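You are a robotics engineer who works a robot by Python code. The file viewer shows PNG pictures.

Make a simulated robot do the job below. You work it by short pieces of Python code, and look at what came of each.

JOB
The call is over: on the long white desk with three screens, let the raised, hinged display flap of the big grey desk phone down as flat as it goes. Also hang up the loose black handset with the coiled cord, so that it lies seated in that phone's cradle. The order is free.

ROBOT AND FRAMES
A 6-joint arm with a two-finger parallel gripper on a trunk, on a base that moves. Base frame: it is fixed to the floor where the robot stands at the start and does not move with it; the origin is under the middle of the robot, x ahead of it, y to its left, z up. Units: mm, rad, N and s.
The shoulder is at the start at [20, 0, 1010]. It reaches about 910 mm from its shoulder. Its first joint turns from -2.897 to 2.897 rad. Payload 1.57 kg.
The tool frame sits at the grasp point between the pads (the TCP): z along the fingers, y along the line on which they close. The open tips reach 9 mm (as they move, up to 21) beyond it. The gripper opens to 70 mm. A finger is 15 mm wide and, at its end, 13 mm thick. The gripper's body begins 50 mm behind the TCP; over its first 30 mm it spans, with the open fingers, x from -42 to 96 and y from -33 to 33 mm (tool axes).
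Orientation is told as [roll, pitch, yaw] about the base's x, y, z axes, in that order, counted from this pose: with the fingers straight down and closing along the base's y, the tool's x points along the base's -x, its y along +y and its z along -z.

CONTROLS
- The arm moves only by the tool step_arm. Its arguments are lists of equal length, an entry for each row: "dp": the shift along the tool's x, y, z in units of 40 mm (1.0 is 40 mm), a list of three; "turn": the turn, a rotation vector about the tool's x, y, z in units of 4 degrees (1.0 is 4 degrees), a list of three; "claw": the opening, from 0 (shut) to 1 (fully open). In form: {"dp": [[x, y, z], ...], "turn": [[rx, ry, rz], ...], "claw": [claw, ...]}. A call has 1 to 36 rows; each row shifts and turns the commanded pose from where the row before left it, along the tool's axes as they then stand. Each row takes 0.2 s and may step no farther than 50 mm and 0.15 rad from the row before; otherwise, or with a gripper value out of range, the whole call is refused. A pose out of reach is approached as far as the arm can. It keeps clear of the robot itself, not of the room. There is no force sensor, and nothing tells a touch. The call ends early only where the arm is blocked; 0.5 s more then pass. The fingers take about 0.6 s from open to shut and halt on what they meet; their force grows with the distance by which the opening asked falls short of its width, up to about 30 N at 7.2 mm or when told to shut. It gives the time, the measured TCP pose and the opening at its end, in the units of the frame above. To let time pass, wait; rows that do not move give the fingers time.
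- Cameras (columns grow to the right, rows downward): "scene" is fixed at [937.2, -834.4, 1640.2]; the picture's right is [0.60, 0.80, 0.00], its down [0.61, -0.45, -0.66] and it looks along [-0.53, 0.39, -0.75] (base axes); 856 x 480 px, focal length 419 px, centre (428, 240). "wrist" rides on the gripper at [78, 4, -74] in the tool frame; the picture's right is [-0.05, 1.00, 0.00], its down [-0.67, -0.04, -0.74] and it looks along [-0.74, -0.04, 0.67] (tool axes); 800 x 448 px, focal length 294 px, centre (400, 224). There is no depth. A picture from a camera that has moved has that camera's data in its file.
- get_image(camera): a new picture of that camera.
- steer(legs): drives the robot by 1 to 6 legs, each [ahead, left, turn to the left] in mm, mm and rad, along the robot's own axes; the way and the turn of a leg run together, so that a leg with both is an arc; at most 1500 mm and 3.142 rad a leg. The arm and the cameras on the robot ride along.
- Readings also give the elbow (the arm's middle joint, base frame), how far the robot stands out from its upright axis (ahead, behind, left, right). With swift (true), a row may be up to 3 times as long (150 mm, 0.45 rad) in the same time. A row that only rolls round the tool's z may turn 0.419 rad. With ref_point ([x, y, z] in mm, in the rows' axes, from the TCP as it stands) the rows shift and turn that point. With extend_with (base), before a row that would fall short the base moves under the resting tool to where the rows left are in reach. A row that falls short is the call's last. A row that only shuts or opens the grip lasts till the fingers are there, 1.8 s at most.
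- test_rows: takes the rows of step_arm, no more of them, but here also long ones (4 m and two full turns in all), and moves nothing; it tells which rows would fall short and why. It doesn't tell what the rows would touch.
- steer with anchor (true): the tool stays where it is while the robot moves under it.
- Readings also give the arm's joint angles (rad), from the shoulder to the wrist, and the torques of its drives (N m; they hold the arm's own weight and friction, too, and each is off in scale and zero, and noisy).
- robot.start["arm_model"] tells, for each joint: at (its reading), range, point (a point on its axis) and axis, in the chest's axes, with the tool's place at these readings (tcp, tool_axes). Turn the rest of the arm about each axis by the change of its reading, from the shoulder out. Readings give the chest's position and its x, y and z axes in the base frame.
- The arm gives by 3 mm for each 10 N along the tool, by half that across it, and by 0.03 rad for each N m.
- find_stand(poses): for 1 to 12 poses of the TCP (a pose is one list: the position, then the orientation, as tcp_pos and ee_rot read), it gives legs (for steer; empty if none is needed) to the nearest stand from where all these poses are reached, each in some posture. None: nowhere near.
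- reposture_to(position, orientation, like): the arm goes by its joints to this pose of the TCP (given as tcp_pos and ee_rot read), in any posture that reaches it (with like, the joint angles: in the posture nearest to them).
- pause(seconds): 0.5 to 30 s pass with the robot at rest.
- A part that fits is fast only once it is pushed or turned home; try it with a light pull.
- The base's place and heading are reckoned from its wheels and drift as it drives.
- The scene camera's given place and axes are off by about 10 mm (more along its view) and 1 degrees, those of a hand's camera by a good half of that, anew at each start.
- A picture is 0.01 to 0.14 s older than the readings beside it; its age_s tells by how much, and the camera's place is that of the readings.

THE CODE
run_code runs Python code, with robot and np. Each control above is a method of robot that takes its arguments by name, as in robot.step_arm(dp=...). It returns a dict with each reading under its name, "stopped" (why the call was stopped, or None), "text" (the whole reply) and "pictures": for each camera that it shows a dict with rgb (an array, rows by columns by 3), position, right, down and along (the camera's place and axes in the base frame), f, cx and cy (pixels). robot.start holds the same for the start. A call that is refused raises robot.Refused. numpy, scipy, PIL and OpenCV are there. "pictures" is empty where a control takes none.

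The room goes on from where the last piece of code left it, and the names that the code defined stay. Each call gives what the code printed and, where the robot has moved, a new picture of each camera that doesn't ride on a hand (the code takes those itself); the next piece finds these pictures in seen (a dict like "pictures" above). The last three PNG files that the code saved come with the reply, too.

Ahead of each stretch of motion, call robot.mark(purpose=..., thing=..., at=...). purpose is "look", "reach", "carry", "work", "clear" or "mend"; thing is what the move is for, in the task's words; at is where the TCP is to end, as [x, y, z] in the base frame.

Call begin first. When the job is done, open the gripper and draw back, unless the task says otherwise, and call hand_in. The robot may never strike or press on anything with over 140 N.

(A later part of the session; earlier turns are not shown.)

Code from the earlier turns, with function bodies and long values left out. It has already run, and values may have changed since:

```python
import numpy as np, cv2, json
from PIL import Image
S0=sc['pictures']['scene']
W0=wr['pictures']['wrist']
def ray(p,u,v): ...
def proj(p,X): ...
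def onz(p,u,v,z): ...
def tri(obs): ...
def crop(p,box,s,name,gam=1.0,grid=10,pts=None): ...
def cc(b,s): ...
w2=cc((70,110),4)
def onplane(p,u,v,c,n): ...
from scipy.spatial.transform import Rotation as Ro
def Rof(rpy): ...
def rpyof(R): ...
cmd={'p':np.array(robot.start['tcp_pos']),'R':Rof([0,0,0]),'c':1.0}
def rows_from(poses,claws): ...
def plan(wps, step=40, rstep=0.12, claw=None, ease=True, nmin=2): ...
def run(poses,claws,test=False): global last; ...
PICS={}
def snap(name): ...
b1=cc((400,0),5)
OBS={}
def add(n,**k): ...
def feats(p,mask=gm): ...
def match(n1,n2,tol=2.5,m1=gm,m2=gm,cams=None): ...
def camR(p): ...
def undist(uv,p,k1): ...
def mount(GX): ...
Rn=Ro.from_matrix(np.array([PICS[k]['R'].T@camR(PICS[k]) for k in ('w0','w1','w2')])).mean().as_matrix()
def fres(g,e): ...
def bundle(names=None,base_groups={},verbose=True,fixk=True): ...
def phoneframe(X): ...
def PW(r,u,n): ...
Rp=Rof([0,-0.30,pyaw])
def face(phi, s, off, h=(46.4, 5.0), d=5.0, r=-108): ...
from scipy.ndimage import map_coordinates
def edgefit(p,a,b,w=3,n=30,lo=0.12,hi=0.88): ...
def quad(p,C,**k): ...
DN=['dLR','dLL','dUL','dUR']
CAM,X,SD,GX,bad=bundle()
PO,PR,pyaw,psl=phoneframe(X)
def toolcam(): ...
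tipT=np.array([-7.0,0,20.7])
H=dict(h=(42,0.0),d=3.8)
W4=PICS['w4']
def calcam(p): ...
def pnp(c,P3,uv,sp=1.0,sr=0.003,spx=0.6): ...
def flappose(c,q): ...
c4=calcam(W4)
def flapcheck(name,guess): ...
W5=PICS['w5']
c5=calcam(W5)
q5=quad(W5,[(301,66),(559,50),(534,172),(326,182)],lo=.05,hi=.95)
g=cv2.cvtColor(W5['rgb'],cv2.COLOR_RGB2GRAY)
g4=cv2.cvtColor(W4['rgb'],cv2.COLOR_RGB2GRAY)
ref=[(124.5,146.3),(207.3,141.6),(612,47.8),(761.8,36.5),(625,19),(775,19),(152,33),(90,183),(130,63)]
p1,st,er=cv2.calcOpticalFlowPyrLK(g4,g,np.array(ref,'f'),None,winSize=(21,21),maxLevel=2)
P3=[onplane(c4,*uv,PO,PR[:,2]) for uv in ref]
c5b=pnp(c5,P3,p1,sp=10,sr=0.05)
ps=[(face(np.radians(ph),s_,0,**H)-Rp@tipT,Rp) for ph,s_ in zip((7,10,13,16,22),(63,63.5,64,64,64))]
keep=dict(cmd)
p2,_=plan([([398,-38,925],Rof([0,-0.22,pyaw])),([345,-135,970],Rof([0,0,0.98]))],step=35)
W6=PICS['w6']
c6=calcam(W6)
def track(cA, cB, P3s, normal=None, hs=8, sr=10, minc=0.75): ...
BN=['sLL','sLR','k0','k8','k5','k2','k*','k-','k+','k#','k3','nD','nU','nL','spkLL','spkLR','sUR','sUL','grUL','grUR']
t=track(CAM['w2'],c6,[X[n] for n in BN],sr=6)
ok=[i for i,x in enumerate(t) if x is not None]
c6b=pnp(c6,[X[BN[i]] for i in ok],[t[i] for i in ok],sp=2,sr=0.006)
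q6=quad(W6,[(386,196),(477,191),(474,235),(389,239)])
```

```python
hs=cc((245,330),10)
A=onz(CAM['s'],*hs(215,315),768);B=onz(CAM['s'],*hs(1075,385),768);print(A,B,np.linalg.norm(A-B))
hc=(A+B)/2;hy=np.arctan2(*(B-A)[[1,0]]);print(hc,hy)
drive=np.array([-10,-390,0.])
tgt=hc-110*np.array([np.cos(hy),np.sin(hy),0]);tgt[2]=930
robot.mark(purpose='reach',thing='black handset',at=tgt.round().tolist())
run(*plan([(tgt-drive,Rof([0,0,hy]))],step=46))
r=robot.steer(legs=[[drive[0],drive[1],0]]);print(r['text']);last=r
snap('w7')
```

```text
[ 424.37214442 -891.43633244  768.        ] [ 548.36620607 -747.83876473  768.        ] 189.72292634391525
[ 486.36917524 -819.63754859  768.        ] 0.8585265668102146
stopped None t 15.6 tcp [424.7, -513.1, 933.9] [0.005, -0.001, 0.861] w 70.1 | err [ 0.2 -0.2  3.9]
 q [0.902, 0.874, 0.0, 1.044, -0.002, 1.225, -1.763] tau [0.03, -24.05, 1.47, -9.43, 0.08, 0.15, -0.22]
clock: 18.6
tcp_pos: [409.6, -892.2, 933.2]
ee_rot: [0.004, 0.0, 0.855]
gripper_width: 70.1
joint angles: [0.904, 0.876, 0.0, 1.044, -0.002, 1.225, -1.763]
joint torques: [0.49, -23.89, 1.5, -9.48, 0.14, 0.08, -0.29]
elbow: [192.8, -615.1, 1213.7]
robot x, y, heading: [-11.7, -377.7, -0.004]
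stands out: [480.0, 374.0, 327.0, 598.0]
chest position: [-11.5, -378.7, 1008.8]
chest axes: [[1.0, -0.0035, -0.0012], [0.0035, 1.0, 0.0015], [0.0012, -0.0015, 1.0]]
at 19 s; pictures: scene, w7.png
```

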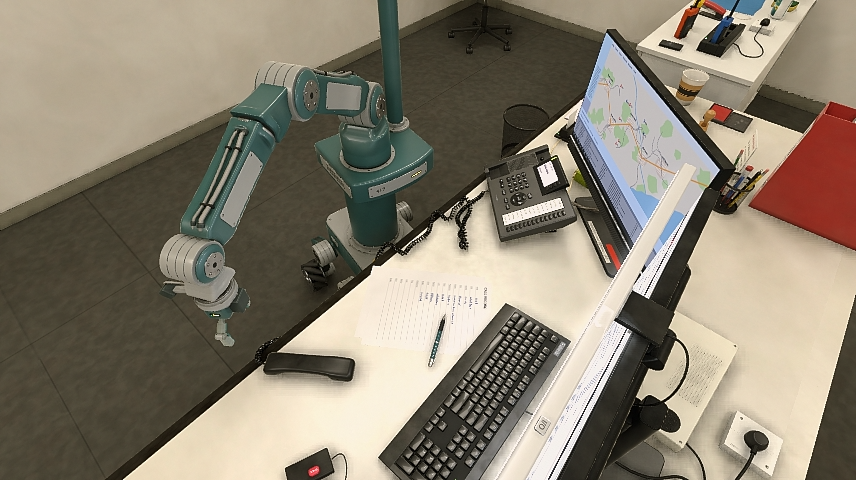

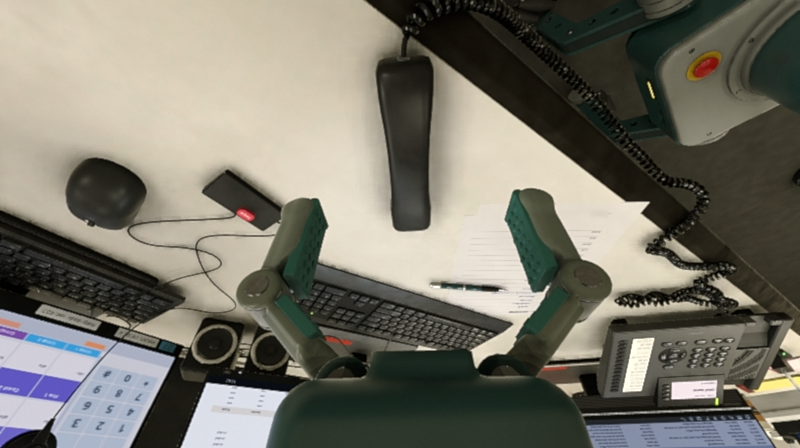

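```python
W7=PICS['w7'];c7=calcam(W7)
crop(W7,(350,20,470,245),5,'c1.png',0.5)
crop(W7,(590,295,800,425),6,'c2.png',0.6)
crop(W7,(190,160,660,310),3,'c3.png',0.8)
for n in ['sLL','sLR','sUR','sUL','paper','pen','red','spkLL','k*']:print(n,proj(c7,X[n]).round(1))
```

```text
sLL [[653.5 336.7]]
sLR [[632.1 338.5]]
sUR [[620.8 391.3]]
sUL [[639.8 390. ]]
paper [[646.3 200.6]]
pen [[504.9 290.1]]
red [[241.8 213.2]]
spkLL [[768.3 346.4]]
k* [[721.9 347.1]]
at 19 s; pictures: c1.png, c2.png, c3.png
```

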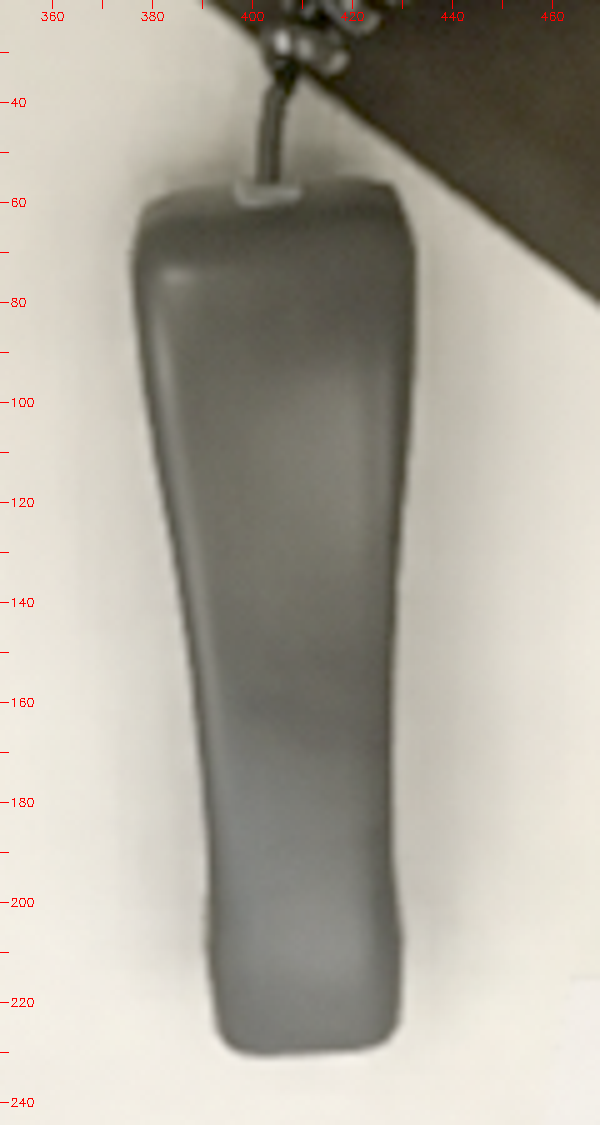

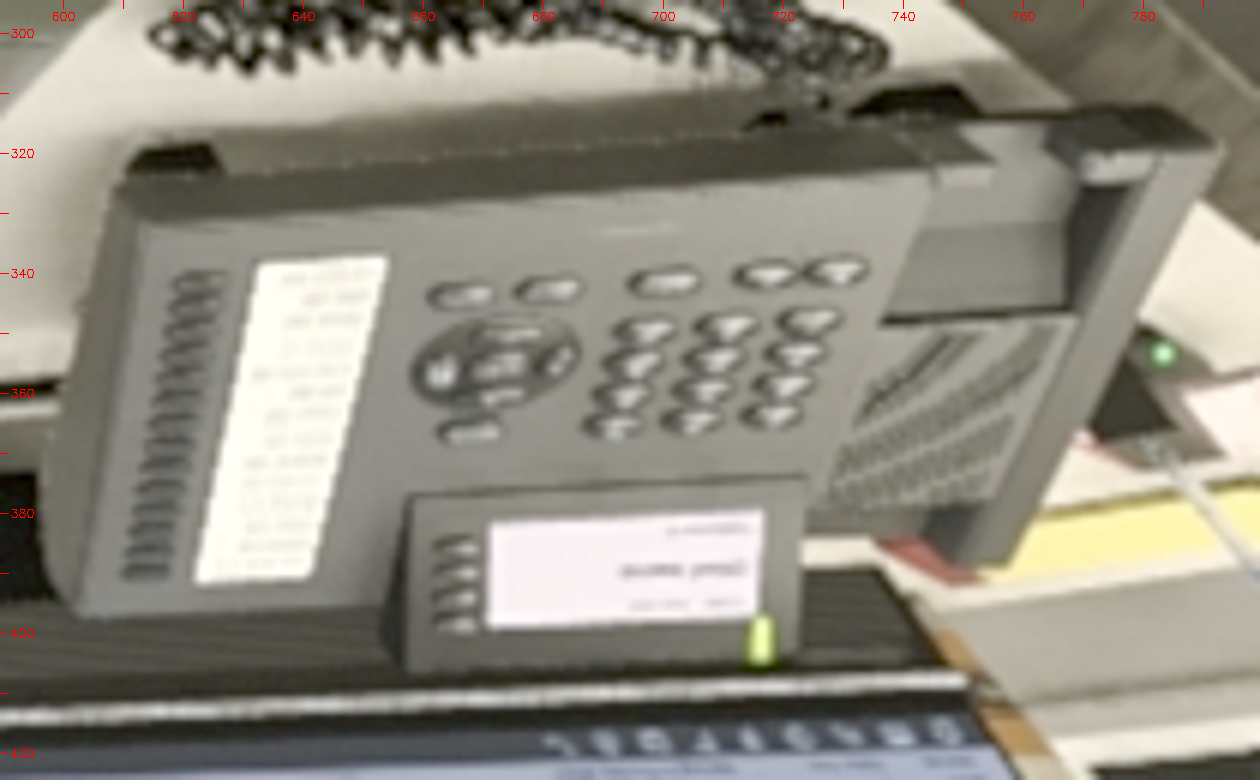

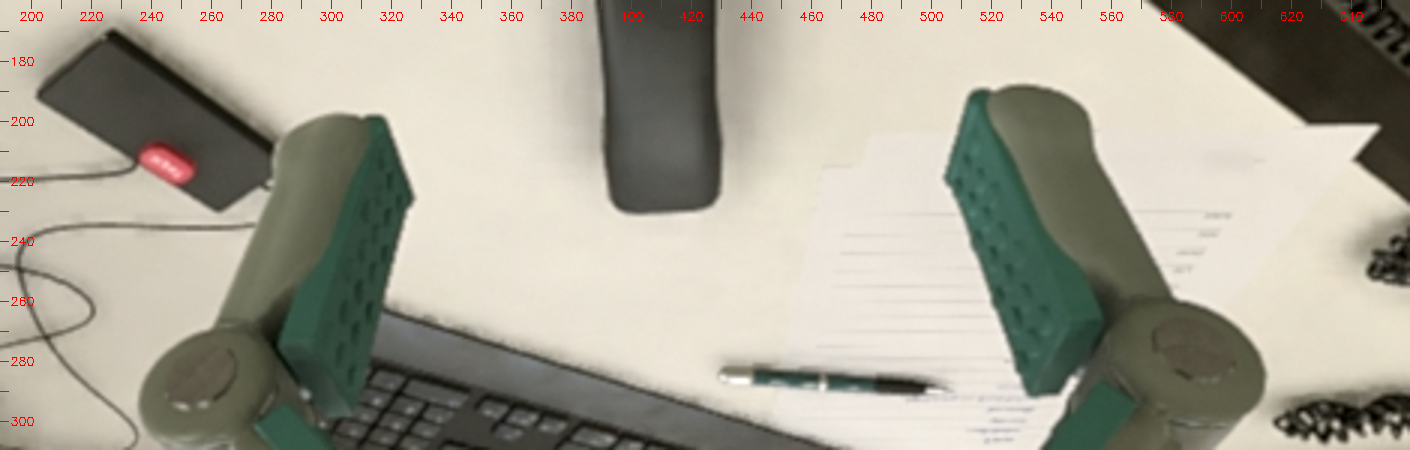

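```python
e2=cc((590,295),6);e3=cc((190,160),3);e1=cc((350,20),5);f1=cc((440,0),5)
add('sLL',w7=e2(388,255));add('sLR',w7=e2(256,263));add('sUR',w7=e2(192,584));add('sUL',w7=e2(312,578))
add('spkLL',w7=e2(1074,315));add('spkLR',w7=e2(877,327));add('creaseL',w7=e2(1063,221))
add('paper',w7=e3(1383,125));add('pen',w7=e3(948,390));add('red',w7=e3(168,163))
add('sUR',w4=(124.5,146.3));add('sUL',w4=(207.3,141.6));add('grUR',w4=(612,47.8));add('grUL',w4=(761.8,36.5));add('floorUL',w4=(672.3,136.3));add('spkUL',w4=(768.5,45.5))
for i in ok: add(BN[i],w6=tuple(t[i]))
add('creaseL',w6=f1(648,259))
# corners of the small black box, in w0, w7 and the scene
add('box1',w7=e3(37,96),w0=w2(413,680));add('box2',w7=e3(220,212),w0=w2(553,686))
add('stopLb',w7=e2(1085,184),w2=b1(428,158))
match('w2','w6',tol=3);match('w1','w6',tol=3);match('w0','w7',tol=3);match('w1','w7',tol=3);match('w6','w7',tol=3)
# drop automatic matches that lie on the flap (it has moved)
for n in list(OBS):
    if n.startswith('a_') and ('w6' in OBS[n] or 'w7' in OBS[n]):
        Y=(tri([(PICS[k],*v) for k,v in OBS[n].items()])[0]-PO)@PR
        if -180<Y[0]<-35 and 30<Y[1]<130 and Y[2]<70: del OBS[n]
names=['w0','w1','w2','s','w3','w4','w6','w7']
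for _ in range(2):
    CAM,X,SD,GX,bad=bundle(names,base_groups={'w7'},verbose=bool(_))
    for n in bad:
        if n.startswith('a_'): del OBS[n]
PO,PR,pyaw,psl=phoneframe(X);print(PO);TC=toolcam();print(TC['position'])
for n in ['spkLL','spkLR','spkUL','hook','creaseL','stopL','stopLb','stopR','floorUL','grUR','grUL','paper','pen','red','box1','box2']:print(n,X[n].round(1),SD[n].round(1),((X[n]-PO)@PR).round(1))
c7=calcam(W7);print(CAM['w7']['position']-c7['position'],np.degrees(Ro.from_matrix(camR(CAM['w7'])@camR(c7).T).as_rotvec()))
```

```text
w2 w6 352
w1 w6 119
w0 w7 32
w1 w7 8
w6 w7 3
rms 0.42 mount t [-4.5 -3.5  1. ] [0.3 0.6 1.2] rot deg [ 0.23 -0.47  0.19] [0.13 0.14 0.1 ] base [-1.3470e-01  6.9990e-01 -3.5557e+00  2.5000e-03] fing [ 0.2 -0.2 -0.2  0.5 -0.5  0.4] 0.6
w0 [-0.4 -0.3  0.   0.5  0.3 -0.5]; w1 [ 0.1  0.9 -0.1 -0.2 -0.7 -0.2]; w2 [-0.1 -0.1  0.2 -0.2  0.  -0. ]; s [ 0.8 -0.4 -0.8 -0.5 -0.2 -0.4]; w3 [-0.  -1.1  0.  -0.1  0.3  0.1]; w4 [-0.4 -0.1 -0.1  0.1 -0.3 -0.3]; w6 [ 0.7  0.8  0.1 -0.4 -0.5 -0.2]; w7 [ 0.  -0.  -0.1  0.1  0.4  0.4]; 
bad [('sUL', 'w3', 2.7), ('a_w2_w3_54', 'w2', 1.9), ('stopR', 'w2', 1.9), ('a_w2_w3_57', 'w2', 1.8), ('a_w0_w7_10', 'w0', 1.8), ('a_w0_w1_44', 'w1', 1.8), ('a_w2_w6_18', 'w2', 1.8), ('a_w2_w6_18', 'w6', 1.7)]
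yaw 0.9982531881491002 0.997755471167656 slope 22.3291851863143
[ 463.65478471 -132.24456213  811.0980089 ]
[ 79.8205251   -0.39410373 -70.77713337]
spkLL [254.1 -29.9 797.8] [0.8 1.2 1.5] [-231.6  -30.5   -1.9]
spkLR [302.1 -61.1 798.6] [0.9 1.1 1.5] [-174.3  -30.4   -1. ]
spkUL [298.   38.4 832.7] [0.8 1.3 1.3] [-231.7   57.8   -0.4]
hook [330.4  38.2 828.6] [0.8 1.5 1.5] [-204.3   72.4  -10.8]
creaseL [242.3 -48.7 775. ] [0.8 1.1 1.6] [-231.3  -59.7  -14.5]
stopL [237.9 -84.6 771.5] [0.9 1.2 2. ] [-215.6  -91.1   -5.4]
stopLb [237.9 -86.1 776.7] [0.9 1.1 1.7] [-2.148e+02 -9.040e+01 -1.000e-01]
stopR [259.2 -99.6 773.9] [0.9 1.2 2.1] [-189.6  -91.2   -2.7]
floorUL [321.   77.  833.3] [0.8 1.9 1.5] [-233.2   99.6  -17. ]
grUR [341.6   7.2 832. ] [0.8 1.5 1.6] [-1.781e+02  5.520e+01 -1.000e-01]
grUL [300.5  33.3 832. ] [0.8 1.4 1.4] [-2.268e+02  5.490e+01  1.000e-01]
paper [ 314.  -558.8  739.4] [1.7 1.5 1.9] [ 105.3 -433.9  100.7]
pen [ 548.8 -495.3  743.9] [2.1 1.6 1.9] [ 268.3 -265.1   36.3]
red [ 674.5 -902.6  754.3] [3.2 2.5 2.4] [ 594.6 -514.8  150.1]
box1 [ 680.4 -952.6  749.6] [3.6 2.7 2.7] [ 626.7 -552.6  160.5]
box2 [ 693.7 -871.8  749.9] [3.4 2.5 2.5] [ 594.  -482.9  132.2]
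[ 3.05979315 -2.69094462 -0.22097152] [0.04272841 0.0805459  0.14805724]
at 19 s; pictures: none, as the robot has not moved
```

```python
def sil(c,box,thr):
    g=cv2.cvtColor(c['rgb'],cv2.COLOR_RGB2GRAY).astype('f');return g
def inside(c,Pw,thr,poly):
    uv=proj(c,Pw);g=cv2.cvtColor(c['rgb'],cv2.COLOR_RGB2GRAY).astype('f')
    m=np.zeros(g.shape,np.uint8);cv2.fillPoly(m,[np.array(poly,np.int32)],1);g=np.where(m>0,g,255).astype('f')
    return map_coordinates(g,[uv[:,1],uv[:,0]],order=1,cval=255)<thr
views=[(CAM['w7'],115,[(370,54),(431,53),(440,70),(440,240),(370,240)]),(CAM['w0'],118,[(107,199),(116,190),(140,190),(240,225),(240,256),(105,256)]),(CAM['s'],135,[(262,368),(267,353),(271,351),(360,351),(360,385),(260,385)])]
# centre line from w7's left and right edges at their likely heights
g7=cv2.cvtColor(W7['rgb'],cv2.COLOR_RGB2GRAY).astype('f');mid=[]
for v in range(72,224,10):
    us=np.arange(370,440,0.1);val=map_coordinates(g7,[np.full_like(us,v),us],order=1);ii=np.where(val<115)[0]
    a=onz(CAM['w7'],us[ii[0]],v,772);b=onz(CAM['w7'],us[ii[-1]],v,772);mid.append((a+b)/2);print(v,((a+b)/2).round(1),np.linalg.norm(a-b).round(1),end=' | ')
mid=np.array(mid);hc=mid.mean(0);dv=np.linalg.svd(mid-hc)[2][0];dv*=np.sign(dv[0]);hy=np.arctan2(dv[1],dv[0]);print('\n',hc,hy)
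HR=np.c_[[np.cos(hy),np.sin(hy),0],[-np.sin(hy),np.cos(hy),0],[0,0,1]];HO=np.array([hc[0],hc[1],0])
aa,bb,zz=np.meshgrid(np.arange(-115,116,1.),np.arange(0,32,1.),np.arange(736,800,1.),indexing='ij')
occ=np.ones(aa.shape,bool)
for sg in (1,-1):
    Pw=HO+np.c_[aa.ravel(),sg*bb.ravel(),zz.ravel()]@HR.T
    for c,th,po in views: occ&=inside(c,Pw,th,po).reshape(aa.shape)
import matplotlib;matplotlib.use('Agg');import matplotlib.pyplot as plt
fig,ax=plt.subplots(4,1,figsize=(13,13))
for k,b in enumerate((0,12,17)):ax[k].imshow(occ[:,b].T,origin='lower',extent=(-115.5,115.5,735.5,799.5));ax[k].grid();ax[k].set_xticks(range(-110,111,10))
ax[3].imshow(occ.any(2).T,origin='lower',extent=(-115.5,115.5,-.5,31.5));ax[3].grid();plt.tight_layout();plt.savefig('c1.png')
```

```text
72 [ 418.8 -891.   772. ] 43.9 | 82 [ 423.6 -885.6  772. ] 44.5 | 92 [ 428.5 -879.7  772. ] 44.5 | 102 [ 433.9 -873.7  772. ] 43.6 | 112 [ 439.5 -867.4  772. ] 42.7 | 122 [ 445.4 -860.6  772. ] 41.5 | 132 [ 451.4 -853.3  772. ] 40.7 | 142 [ 457.9 -845.8  772. ] 39.8 | 152 [ 464.8 -837.8  772. ] 39.3 | 162 [ 472.2 -829.4  772. ] 39.0 | 172 [ 480.  -820.4  772. ] 38.9 | 182 [ 488.3 -810.7  772. ] 39.6 | 192 [ 497.1 -800.4  772. ] 40.0 | 202 [ 506.7 -789.5  772. ] 43.0 | 212 [ 517.  -777.9  772. ] 44.3 | 222 [ 527.9 -765.2  772. ] 43.3 | 
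 [ 465.81255194 -836.76534078  772.        ] 0.8571481643723639
Traceback (most recent call last):
  File "code26", line 21, in <module>
    import matplotlib;matplotlib.use('Agg');import matplotlib.pyplot as plt
    ^^^^^^^^^^^^^^^^^
ModuleNotFoundError: No module named 'matplotlib'
at 19 s; pictures: none, as the robot has not moved
```

```python
HO=HO+HR[:,0]*20
aa,bb,zz=np.meshgrid(np.arange(-115,116,1.),np.arange(0,32,1.),np.arange(736,800,1.),indexing='ij')
occ=np.ones(aa.shape,bool)
for sg in (1,-1):
    Pw=HO+np.c_[aa.ravel(),sg*bb.ravel(),zz.ravel()]@HR.T
    for c,th,po in views: occ&=inside(c,Pw,th,po).reshape(aa.shape)
ims=[]
for b in (0,12,17):
    im=np.ascontiguousarray(np.repeat(np.repeat((255-occ[:,b].T[::-1]*180).astype(np.uint8),5,0),5,1)[:,:,None].repeat(3,2))
    for a in range(-110,111,10):x=(a+115)*5+2;cv2.line(im,(x,0),(x,320),(255,150,150),1);cv2.putText(im,str(a),(x-10,12),0,0.35,(200,0,0))
    for z in range(740,800,10):y=(799-z)*5+2;cv2.line(im,(0,y),(1155,y),(255,150,150),1);cv2.putText(im,str(z),(0,y),0,0.35,(200,0,0))
    ims.append(im)
Image.fromarray(np.vstack(ims)).save('c1.png');print(HO)
for a in range(-100,101,10):
    o=occ[a+115]
    if o.any():print(a,'hw',np.where(o.any(1))[0].max(),end='; ')
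# side profile: near-side lower outline in w0 on the plane of the side face
h0=cc((85,170),8)
for nm,uv,b in [('mouth end bottom',(248,182),20),('mouth pad',(300,184),20),('mouth pad end',(365,212),20),('ramp top',(470,318),20),('h1',(600,388),19),('h2',(750,445),19),('h3',(900,480),19),('ear step top',(942,484),20),('ear pad start',(1000,457),21),('ear pad mid',(1080,477),21),('ear pad end',(1160,512),21)]:
    print(nm,((onplane(CAM['w0'],*h0(*uv),HO+HR[:,1]*b,HR[:,1])-HO)@HR).round(1))
```

```text
[ 478.90447303 -821.64576399    0.        ]
-90 hw 22; -80 hw 24; -70 hw 24; -60 hw 24; -50 hw 24; -40 hw 23; -30 hw 22; -20 hw 22; -10 hw 21; 0 hw 20; 10 hw 21; 20 hw 21; 30 hw 21; 40 hw 21; 50 hw 22; 60 hw 23; 70 hw 24; 80 hw 24; 90 hw 24; 100 hw 18; mouth end bottom [-89.9  20.  746.6]
mouth pad [-82.8  20.  742.4]
mouth pad end [-70.5  20.  743.3]
ramp top [-42.8  20.  759.6]
h1 [-15.5  19.  764.5]
h2 [ 14.8  19.  765.2]
h3 [ 44.2  19.  760.4]
ear step top [ 52.3  20.  758.1]
ear pad start [ 60.   21.  745.9]
ear pad mid [ 77.3  21.  743.2]
ear pad end [ 96.8  21.  744.6]
at 19 s; pictures: c1.png
```

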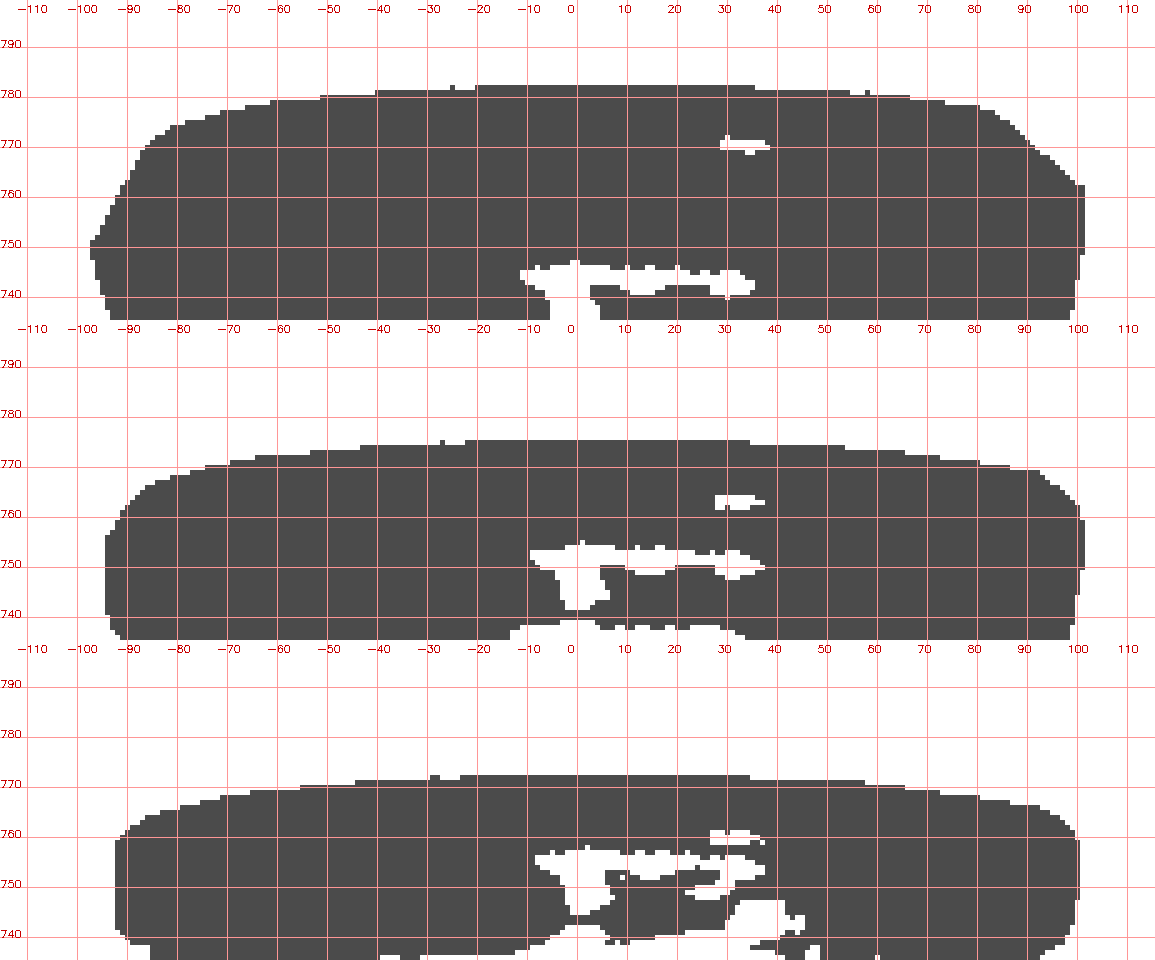

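```python
def tcp_est(p):
    R=Ro.from_matrix(np.array([p['R'],camR(p)@Rn.T])).mean().as_matrix()
    return 0.5*(p['tcp']+p['position']-R@np.array([78,4,-74.])),R
def tcp_fit(c):
    Rt=camR(c)@camR(TC).T;return c['position']-Rt@TC['position'],Rt
def resync(p,c):
    # express the commanded pose in the frame of the fitted model
    cmd['p'],cmd['R']=tcp_fit(c);print('odom',tcp_est(p)[0].round(1),'model',cmd['p'].round(1),rpyof(cmd['R']).round(4))
resync(W7,CAM['w7'])
def HW(a,b,z): return HO+HR@np.array([a,b,z])
Rg=Rof([0,0,hy])
robot.mark(purpose='reach',thing='black handset',at=HW(5,0,777).round().tolist())
run(*plan([(HW(-50,0,858),Rg)],step=40));snap('w8')
crop(PICS['w8'],(330,0,490,290),4,'c1.png',0.5)
```

```text
odom [ 409.8 -892.8  932.6] model [ 412.5 -895.2  932.4] [0.0049 0.     0.8601]
stopped None t 19.9 tcp [444.8, -856.1, 858.6] [0.001, 0.001, 0.858] w 70.1 | err [-1.4  3.3  0.6]
 q [0.827, 0.939, 0.0, 1.138, 0.0, 1.063, -1.688] tau [0.47, -24.88, 1.46, -9.01, 0.15, 0.19, -0.29]
at 20 s; pictures: scene, w8.png, c1.png
```

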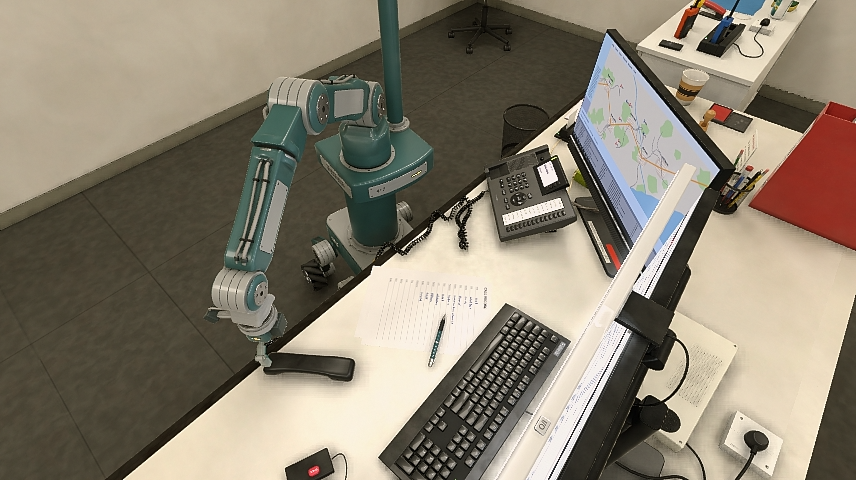

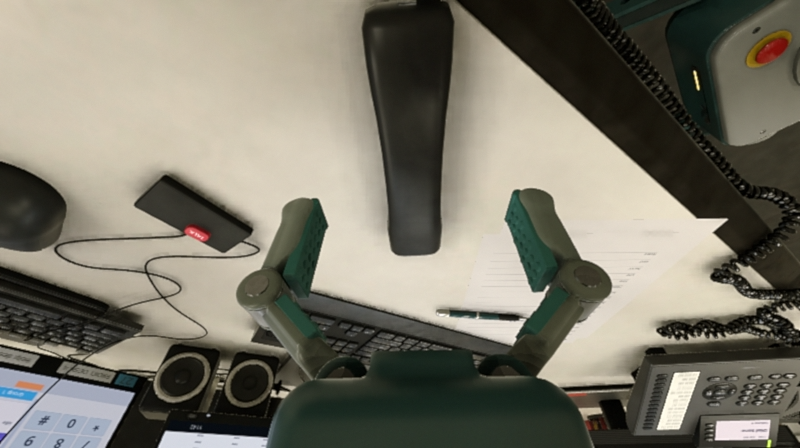

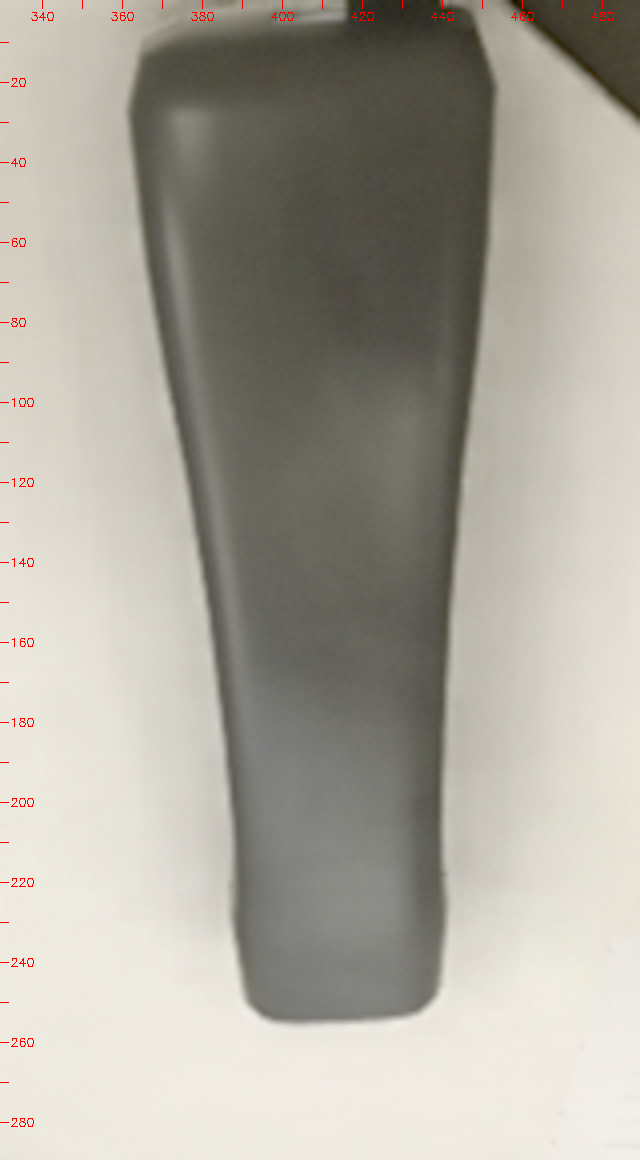

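```python
W8=PICS['w8'];match('w7','w8',tol=3)
def corner(p,uv,w=4):
    g=cv2.cvtColor(p['rgb'],cv2.COLOR_RGB2GRAY);return tuple(cv2.cornerSubPix(g,np.array([[uv]],'f'),(w,w),(-1,-1),(3,30,0.01))[0,0].astype(float))
add('paper',w8=(727.5,218.5));add('red',w8=(197,234.5));add('box1',w8=(134,204));add('box2',w8=(225,252.5))
add('sLL',w8=(700.5,371));add('sLR',w8=(673,373));add('sUR',w8=(656.5,431));add('sUL',w8=(680,430))
names=['w0','w1','w2','s','w3','w4','w6','w7','w8']
for _ in range(2):
    CAM,X,SD,GX,bad=bundle(names,base_groups={'w7','w8'},verbose=bool(_))
    for n in bad:
        if n.startswith('a_'): del OBS[n]
PO,PR,pyaw,psl=phoneframe(X);TC=toolcam();print(PO,X['paper'],X['box1'])
for k,vs in (('w7',range(72,224,25)),('w8',range(30,250,20))):
    g=cv2.cvtColor(PICS[k]['rgb'],cv2.COLOR_RGB2GRAY).astype('f')
    for v in vs:
        us=np.arange(350,456 if k=='w8' else 440,0.1);val=map_coordinates(g,[np.full_like(us,v),us],order=1);ii=np.where(val<110)[0]
        a=onz(CAM[k],us[ii[0]],v,767);b=onz(CAM[k],us[ii[-1]],v,767);print(k,(((a+b)/2-HO)@HR)[:2].round(1),np.linalg.norm(a-b).round(1),end=' | ')
print()
for k,uv in (('w7',(392,57.5)),('w7',(424,55.5)),('w8',(385,5)),('w8',(400,25)),('w7',(400,74)),('w7',(411,230)),('w8',(415,254.4))):
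    print(k,uv,[((onz(CAM[k],*uv,z)-HO)@HR).round(1).tolist() for z in (745,755,765,775)])
for nm,uv in (('mouth L',hs(183,400)),('mouth top',hs(212,310)),('ear',hs(1088,420)),('ear b',hs(1040,513))):
    print('s',nm,[((onz(CAM['s'],*uv,z)-HO)@HR).round(1).tolist() for z in (745,755,765,775)])
resync(W8,CAM['w8'])
```

```text
w7 w8 181
rms 0.42 mount t [-4.5 -3.4  0.9] [0.3 0.6 1.2] rot deg [ 0.25 -0.48  0.19] [0.13 0.13 0.1 ] base [-1.2310e-01  2.4180e-01 -4.1052e+00  2.0000e-03] fing [ 0.2 -0.2 -0.2  0.5 -0.5  0.4] 0.6
w0 [-0.4 -0.3  0.   0.4  0.4 -0.5]; w1 [ 0.1  0.9 -0.1 -0.2 -0.7 -0.2]; w2 [-0.1 -0.1  0.2 -0.3  0.1  0. ]; s [ 0.8 -0.6 -0.8 -0.5 -0.2 -0.5]; w3 [-0.1 -1.1 -0.  -0.2  0.3  0.1]; w4 [-0.4 -0.1 -0.1  0.1 -0.3 -0.3]; w6 [ 0.8  0.8  0.1 -0.5 -0.4 -0.2]; w7 [ 0.3 -0.3 -0.2  0.   0.4  0.4]; w8 [-0.3  0.3  0.1  0.4 -0.2 -0.1]; 
bad [('sUL', 'w3', 2.7), ('paper', 'w7', 2.3), ('stopR', 'w2', 1.9), ('a_w2_w3_54', 'w2', 1.9), ('a_w0_w7_10', 'w0', 1.8), ('a_w2_w3_57', 'w2', 1.8), ('a_w0_w1_44', 'w1', 1.8), ('a_w2_w6_18', 'w2', 1.8)]
yaw 0.9989791016534109 0.9988507275791536 slope 22.46598270227927
[ 463.73290407 -132.29457585  810.97417841] [ 314.73560641 -559.06462486  738.48061867] [ 681.13027431 -954.04854222  748.64305491]
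w7 [-91.1  -0.1] 44.7 | w7 [-71.8  -0.3] 44.8 | w7 [-49.8  -0.4] 42.2 | w7 [-24.7  -0.1] 40.1 | w7 [ 4.4 -0.2] 39.6 | w7 [38.5 -0. ] 42.0 | w7 [79.  -0.3] 44.1 | w8 [-87.4   0.5] 45.3 | w8 [-78.8   0.8] 46.2 | w8 [-69.4   0.4] 45.2 | w8 [-59.    0.1] 44.1 | w8 [-47.5   0. ] 42.3 | w8 [-34.7   0.1] 41.2 | w8 [-20.5   0.2] 40.3 | w8 [-4.4  0.2] 40.1 | w8 [13.8  0.2] 40.5 | w8 [34.6  0.2] 41.4 | w8 [58.5 -0.1] 45.2 | 
w7 (392, 57.5) [[-94.5, -9.7, 745.0], [-97.8, -9.3, 755.0], [-101.1, -8.9, 765.0], [-104.4, -8.5, 775.0]]
w7 (424, 55.5) [[-94.4, 16.1, 745.0], [-97.7, 15.5, 755.0], [-101.0, 14.9, 765.0], [-104.3, 14.3, 775.0]]
w8 (385, 5) [[-93.6, -11.0, 745.0], [-95.5, -10.4, 755.0], [-97.5, -9.8, 765.0], [-99.4, -9.3, 775.0]]
w8 (400, 25) [[-84.3, -3.8, 745.0], [-86.8, -3.6, 755.0], [-89.2, -3.4, 765.0], [-91.7, -3.3, 775.0]]
w7 (400, 74) [[-81.4, -4.0, 745.0], [-85.2, -3.8, 755.0], [-89.1, -3.6, 765.0], [-92.9, -3.4, 775.0]]
w7 (411, 230) [[119.1, -0.9, 745.0], [107.5, -0.9, 755.0], [95.9, -0.8, 765.0], [84.3, -0.7, 775.0]]
w8 (415, 254.4) [[123.4, -0.2, 745.0], [109.7, -0.2, 755.0], [96.0, -0.3, 765.0], [82.4, -0.3, 775.0]]
s mouth L [[-99.0, -13.9, 745.0], [-94.6, -17.8, 755.0], [-90.2, -21.8, 765.0], [-85.8, -25.7, 775.0]]
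s mouth top [[-99.6, 7.1, 745.0], [-95.2, 2.9, 755.0], [-90.8, -1.3, 765.0], [-86.4, -5.5, 775.0]]
s ear [[100.1, -1.4, 745.0], [102.2, -5.5, 755.0], [104.4, -9.6, 765.0], [106.5, -13.7, 775.0]]
s ear b [[93.9, -22.9, 745.0], [96.1, -26.7, 755.0], [98.3, -30.6, 765.0], [100.5, -34.4, 775.0]]
odom [ 444.6 -856.3  858.9] model [ 446.4 -859.4  858.8] [-8.000e-04  1.500e-03  8.588e-01]
at 20 s; pictures: none, as the robot has not moved
```

```python
ps,cl=plan([(HW(-10,0,812),Rg),(HW(4,0,776.5),Rg)],step=24,claw=0.86)
run(ps,cl);snap('w9')
c9=calcam(PICS['w9']);print(tcp_est(PICS['w9'])[0]-tcp_est(W8)[0]+tcp_fit(CAM['w8'])[0],HW(4,0,776.5))
run([ps[-1]],[0.0]);snap('w10')
```

```text
stopped None t 21.8 tcp [480.2, -816.1, 775.3] [0.003, 0.001, 0.858] w 59.8 | err [-1.3  2.5 -1.2]
 q [0.744, 1.058, 0.0, 1.162, 0.0, 0.922, -1.604] tau [0.3, -25.3, 1.51, -8.53, 0.08, 0.14, -0.26]
[ 481.40175579 -818.76298049  775.10247172] [ 481.52285725 -818.62184864  776.5       ]
stopped None t 22.9 tcp [481.1, -815.9, 776.0] [-0.001, 0.001, 0.848] w 42.8 | err [-0.4  2.7 -0.5]
 q [0.745, 1.056, 0.0, 1.164, 0.0, 0.92, -1.597] tau [0.5, -23.27, 1.48, -8.54, -0.05, -0.07, -0.25]
at 23 s; pictures: scene, w9.png, w10.png
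```

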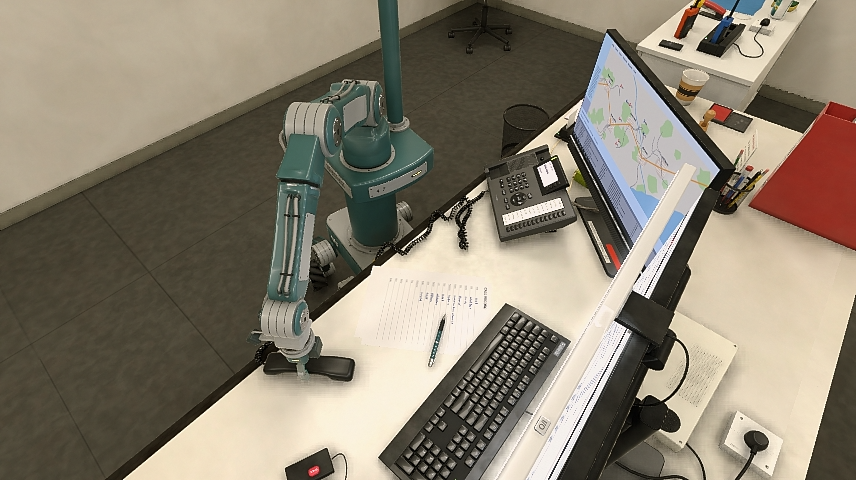

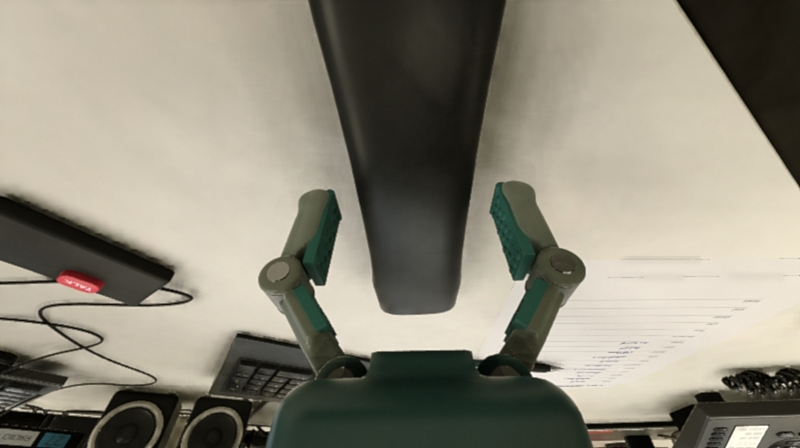

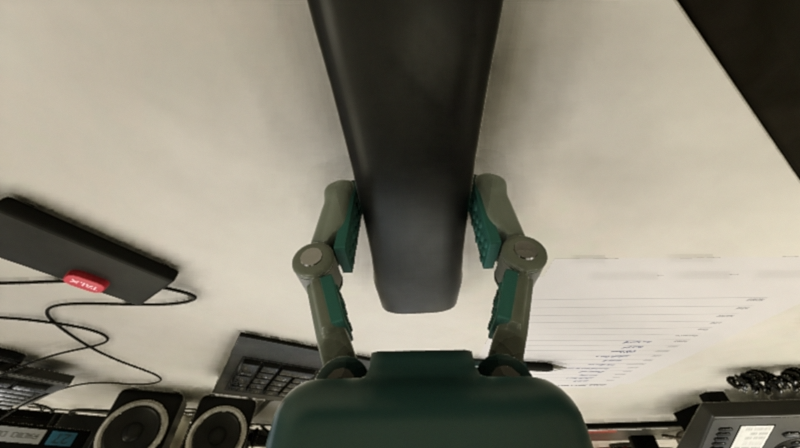

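```python
W10=PICS['w10']
for uv in [(443,34.3),(496,31.3)]: print('stop back',((onplane(CAM['w2'],*uv,PO-PR[:,2]*1.5,PR[:,2])-PO)@PR).round(1))
for uv in [(454,25),(484.5,22),(433,25),(507,22)]: print('stop sides',((onplane(CAM['w2'],*uv,PO-PR[:,2]*1.5,PR[:,2])-PO)@PR).round(1))
Rs=Rof([0,-psl,pyaw]);seat=PW(-203,9,19.7);print(seat,PW(-203,9,65))
ps,cl=plan([(HW(0,0,815),Rg),([440,-790,868],Rof([0,0,0.87])),([380,-650,892],Rof([0,0,0.9])),([325,-440,905],Rof([0,-0.04,0.94])),([272,-170,905],Rof([0,-0.2,pyaw]))],step=38)
ps=[(HW(4,0,784),Rg)]+ps;cl=[0.0]*len(ps)
print(len(ps),[p[0].round().tolist() for p in ps])
keep=dict(cmd);cmd['p'],cmd['R']=ps[-1];p2,_=plan([(PW(-203,9,65),Rs),(seat,Rs)]);cmd.update(keep)
run(ps+p2,[0.0]*len(ps+p2),test=True)
```

```text
stop back [-182.4  -90.2   -1.5]
stop back [-223.8  -89.7   -1.5]
stop sides [-190.9  -95.9   -1.5]
stop sides [-214.4  -96.4   -1.5]
stop sides [-174.6  -96.8   -1.5]
stop sides [-231.7  -95.4   -1.5]
[293.45328013 -21.77547326 832.61829153] [284.08539843 -36.3323761  874.48031934]
22 [[482.0, -819.0, 784.0], [482.0, -821.0, 796.0], [472.0, -818.0, 831.0], [451.0, -801.0, 859.0], [428.0, -774.0, 877.0], [411.0, -743.0, 887.0], [397.0, -707.0, 891.0], [385.0, -669.0, 892.0], [375.0, -632.0, 892.0], [365.0, -594.0, 894.0], [355.0, -558.0, 897.0], [345.0, -521.0, 899.0], [336.0, -485.0, 902.0], [327.0, -449.0, 905.0], [319.0, -412.0, 906.0], [311.0, -376.0, 907.0], [303.0, -338.0, 908.0], [296.0, -301.0, 908.0], [289.0, -264.0, 907.0], [282.0, -226.0, 906.0], [275.0, -189.0, 905.0], [272.0, -170.0, 905.0]]
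every row is in reach
at 23 s; pictures: scene
```

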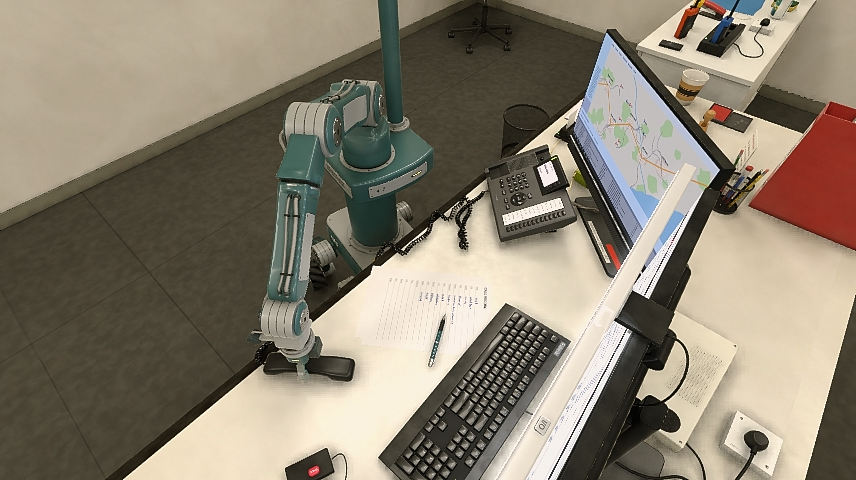

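```python
robot.mark(purpose='carry',thing='black handset',at=seat.round().tolist())
carry=ps
run(carry[:10],[0.0]*10);snap('w11')
def edges(p,vs=(20,80,140,250,290)):
    g=cv2.cvtColor(p['rgb'],cv2.COLOR_RGB2GRAY).astype('f');return g
Image.fromarray(np.hstack([W10['rgb'][:,250:560],PICS['w11']['rgb'][:,250:560]])).resize((1240,896)).save('c1.png')
```

```text
stopped None t 26.0 tcp [363.8, -593.1, 892.6] [0.001, -0.016, 0.905] w 42.8 | err [-0.9  1.4 -1.6]
 q [0.546, 0.347, 0.0, 2.103, 0.023, 0.688, -1.473] tau [0.56, -14.64, 1.44, -8.15, 0.12, 0.19, -0.28]
at 26 s; pictures: scene, w11.png, c1.png
```

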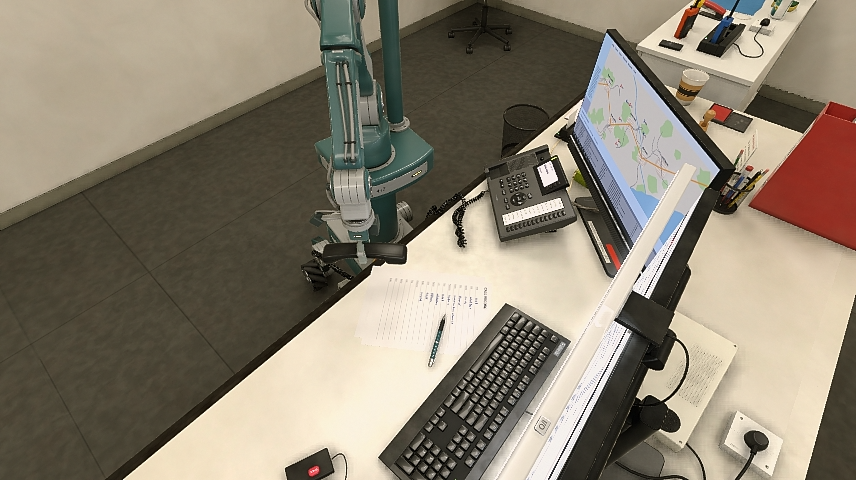

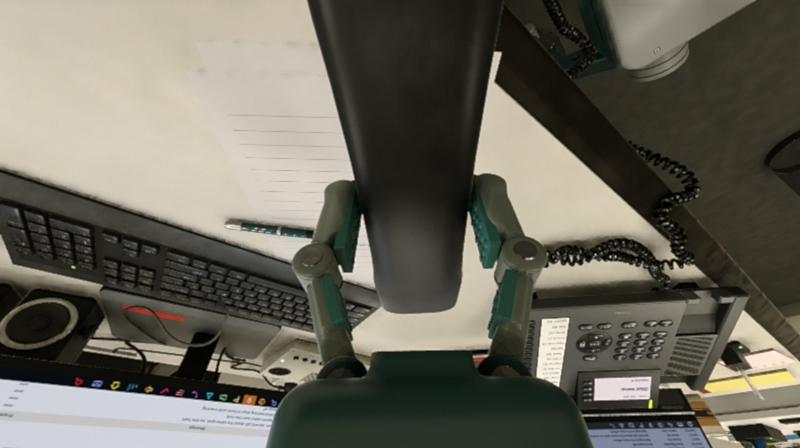

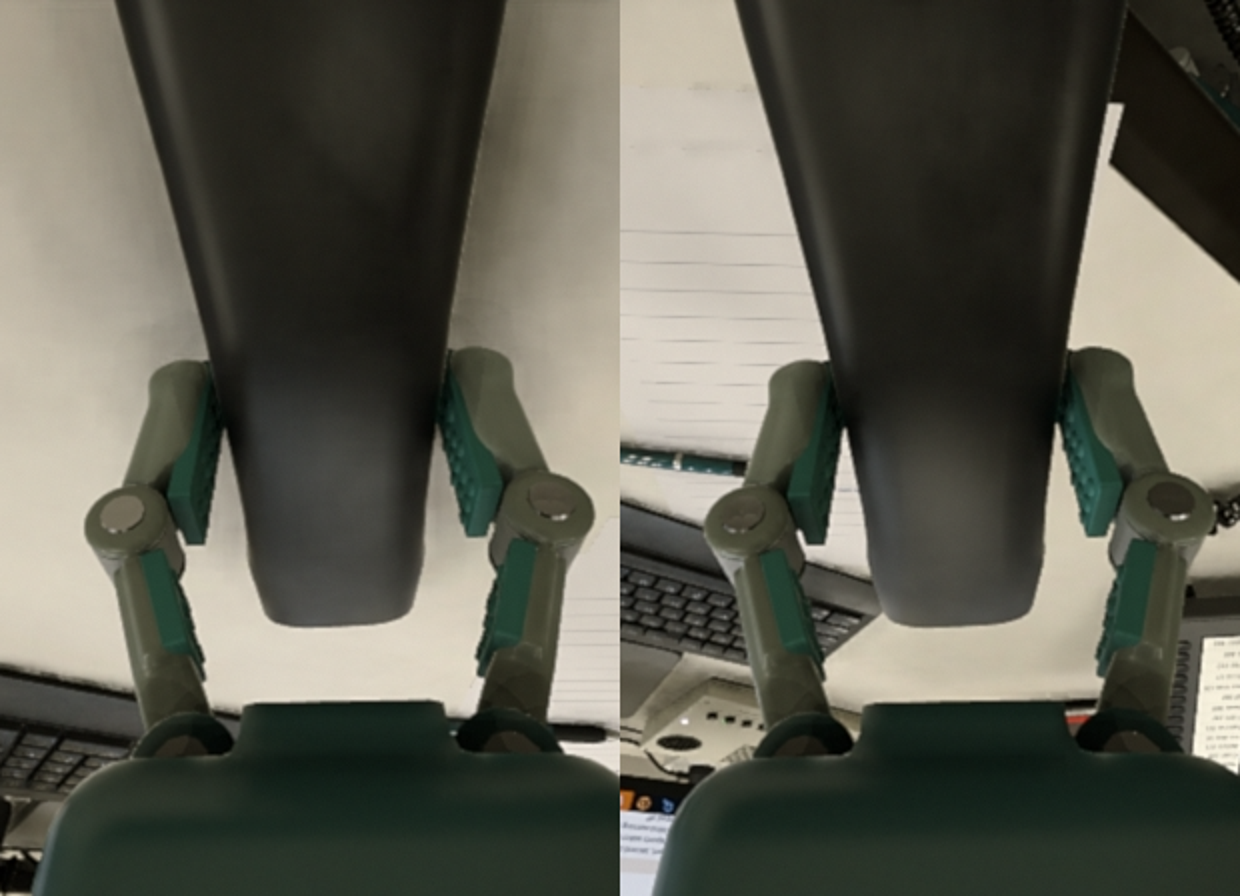

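```python
run(*plan([([320,-420,905],Rof([0,-0.05,0.945])),([268,-150,900],Rof([0,-0.22,pyaw]))],step=36));snap('w12')
```

```text
stopped None t 31.7 tcp [268.4, -145.7, 898.5] [-0.001, -0.216, 0.997] w 42.8 | err [ 0.4  4.3 -1.5]
 q [-0.691, 0.117, 0.0, 2.443, 0.18, 0.377, -0.469] tau [0.44, -9.76, 1.39, -7.82, 0.2, -0.1, -0.25]
at 32 s; pictures: scene, w12.png
```

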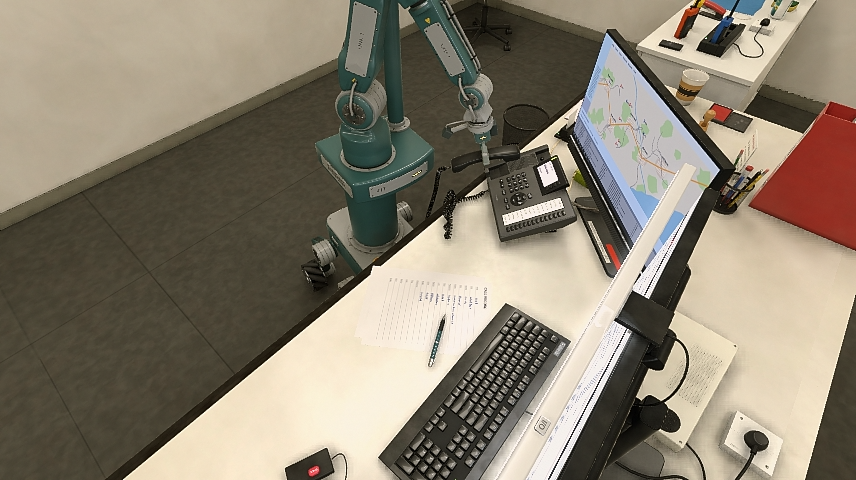

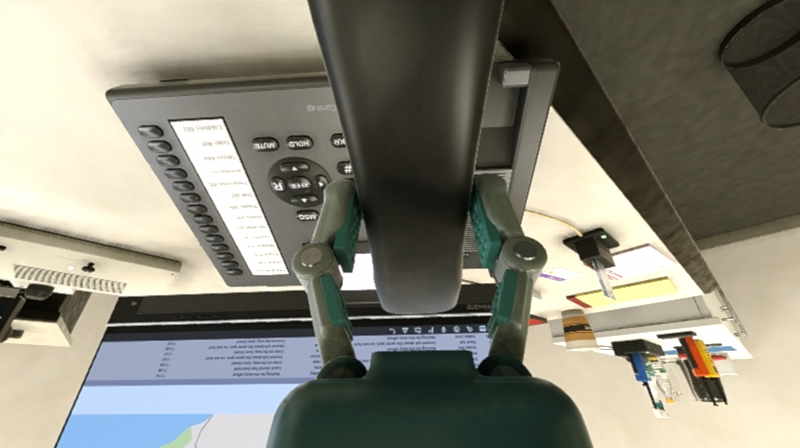

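```python
W12=PICS['w12']
def cam_from(p,pos,R):
    Q=R@camR(TC);return dict(p,position=pos+R@TC['position'],right=Q[:,0],down=Q[:,1],along=Q[:,2],cx=399.5,cy=223.5,f=294.1)
hm=np.full((448,800),255,np.uint8);cv2.fillPoly(hm,[np.array([(298,0),(512,0),(488,165),(515,170),(558,250),(535,370),(600,400),(600,448),(255,448),(305,370),(283,250),(318,175),(340,168)])],0)
def phonepts(srcs=('w2','w6')):
    out=[]
    for k in srcs:
        for n,o in OBS.items():
            if k in o and n in X and n not in DN+['fLR','fLL','led']:
                Y=(X[n]-PO)@PR
                if -255<Y[0]<50 and -105<Y[1]<105 and -20<Y[2]<7 and not(-172<Y[0]<-42 and Y[1]>36) and not any(n==a for a,_ in out):out.append((n,k))
    return out
PP=phonepts(('w2','w6','w3','w4'));print(len(PP))
def register(p,guess=None,sr=10,sp=3,srot=0.006):
    c=guess or cam_from(p,cmd['p'],cmd['R'])
    for it in range(2):
        P3=[];uv=[]
        for n,k in PP:
            e=proj(c,X[n])[0].round().astype(int)
            if not(10<e[0]<790 and 10<e[1]<438) or hm[e[1]-6:e[1]+7,e[0]-6:e[0]+7].min()==0:continue
            t_=track(CAM[k],c,[X[n]],sr=sr if it==0 else 4,minc=0.8)[0]
            if t_ is not None:P3.append(X[n]);uv.append(t_)
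        print('n',len(P3),end=' ');c=pnp(c,P3,uv,sp=sp,sr=srot)
    return c,np.array(uv)
c12,uv=register(W12)
pos,R=tcp_fit(c12);print('tcp',pos.round(1),'cmd',cmd['p'],rpyof(R).round(4),rpyof(cmd['R']).round(4),'phone frame',((pos-PO)@PR).round(1))
crop(W12,(90,40,580,320),3,'c1.png',0.7,pts=list(uv)+list(proj(c12,[X[n] for n in ('stopLb','creaseL','spkLL','spkUL')])))
```

```text
135
n 58 pnp [ 1.9  1.5 -1. ] [ 0.3  -0.11 -0.17] res 0.62 8.3
n 59 pnp [ 0.2  0.8 -0.5] [ 0.05 -0.14 -0.04] res 0.45 3.0
tcp [ 270.3 -148.2  897.9] cmd [ 268. -150.  900.] [-0.0051 -0.2137  0.9982] [ 0.    -0.22   0.999] phone frame [-154.   -75.9  125.5]
at 32 s; pictures: c1.png
```

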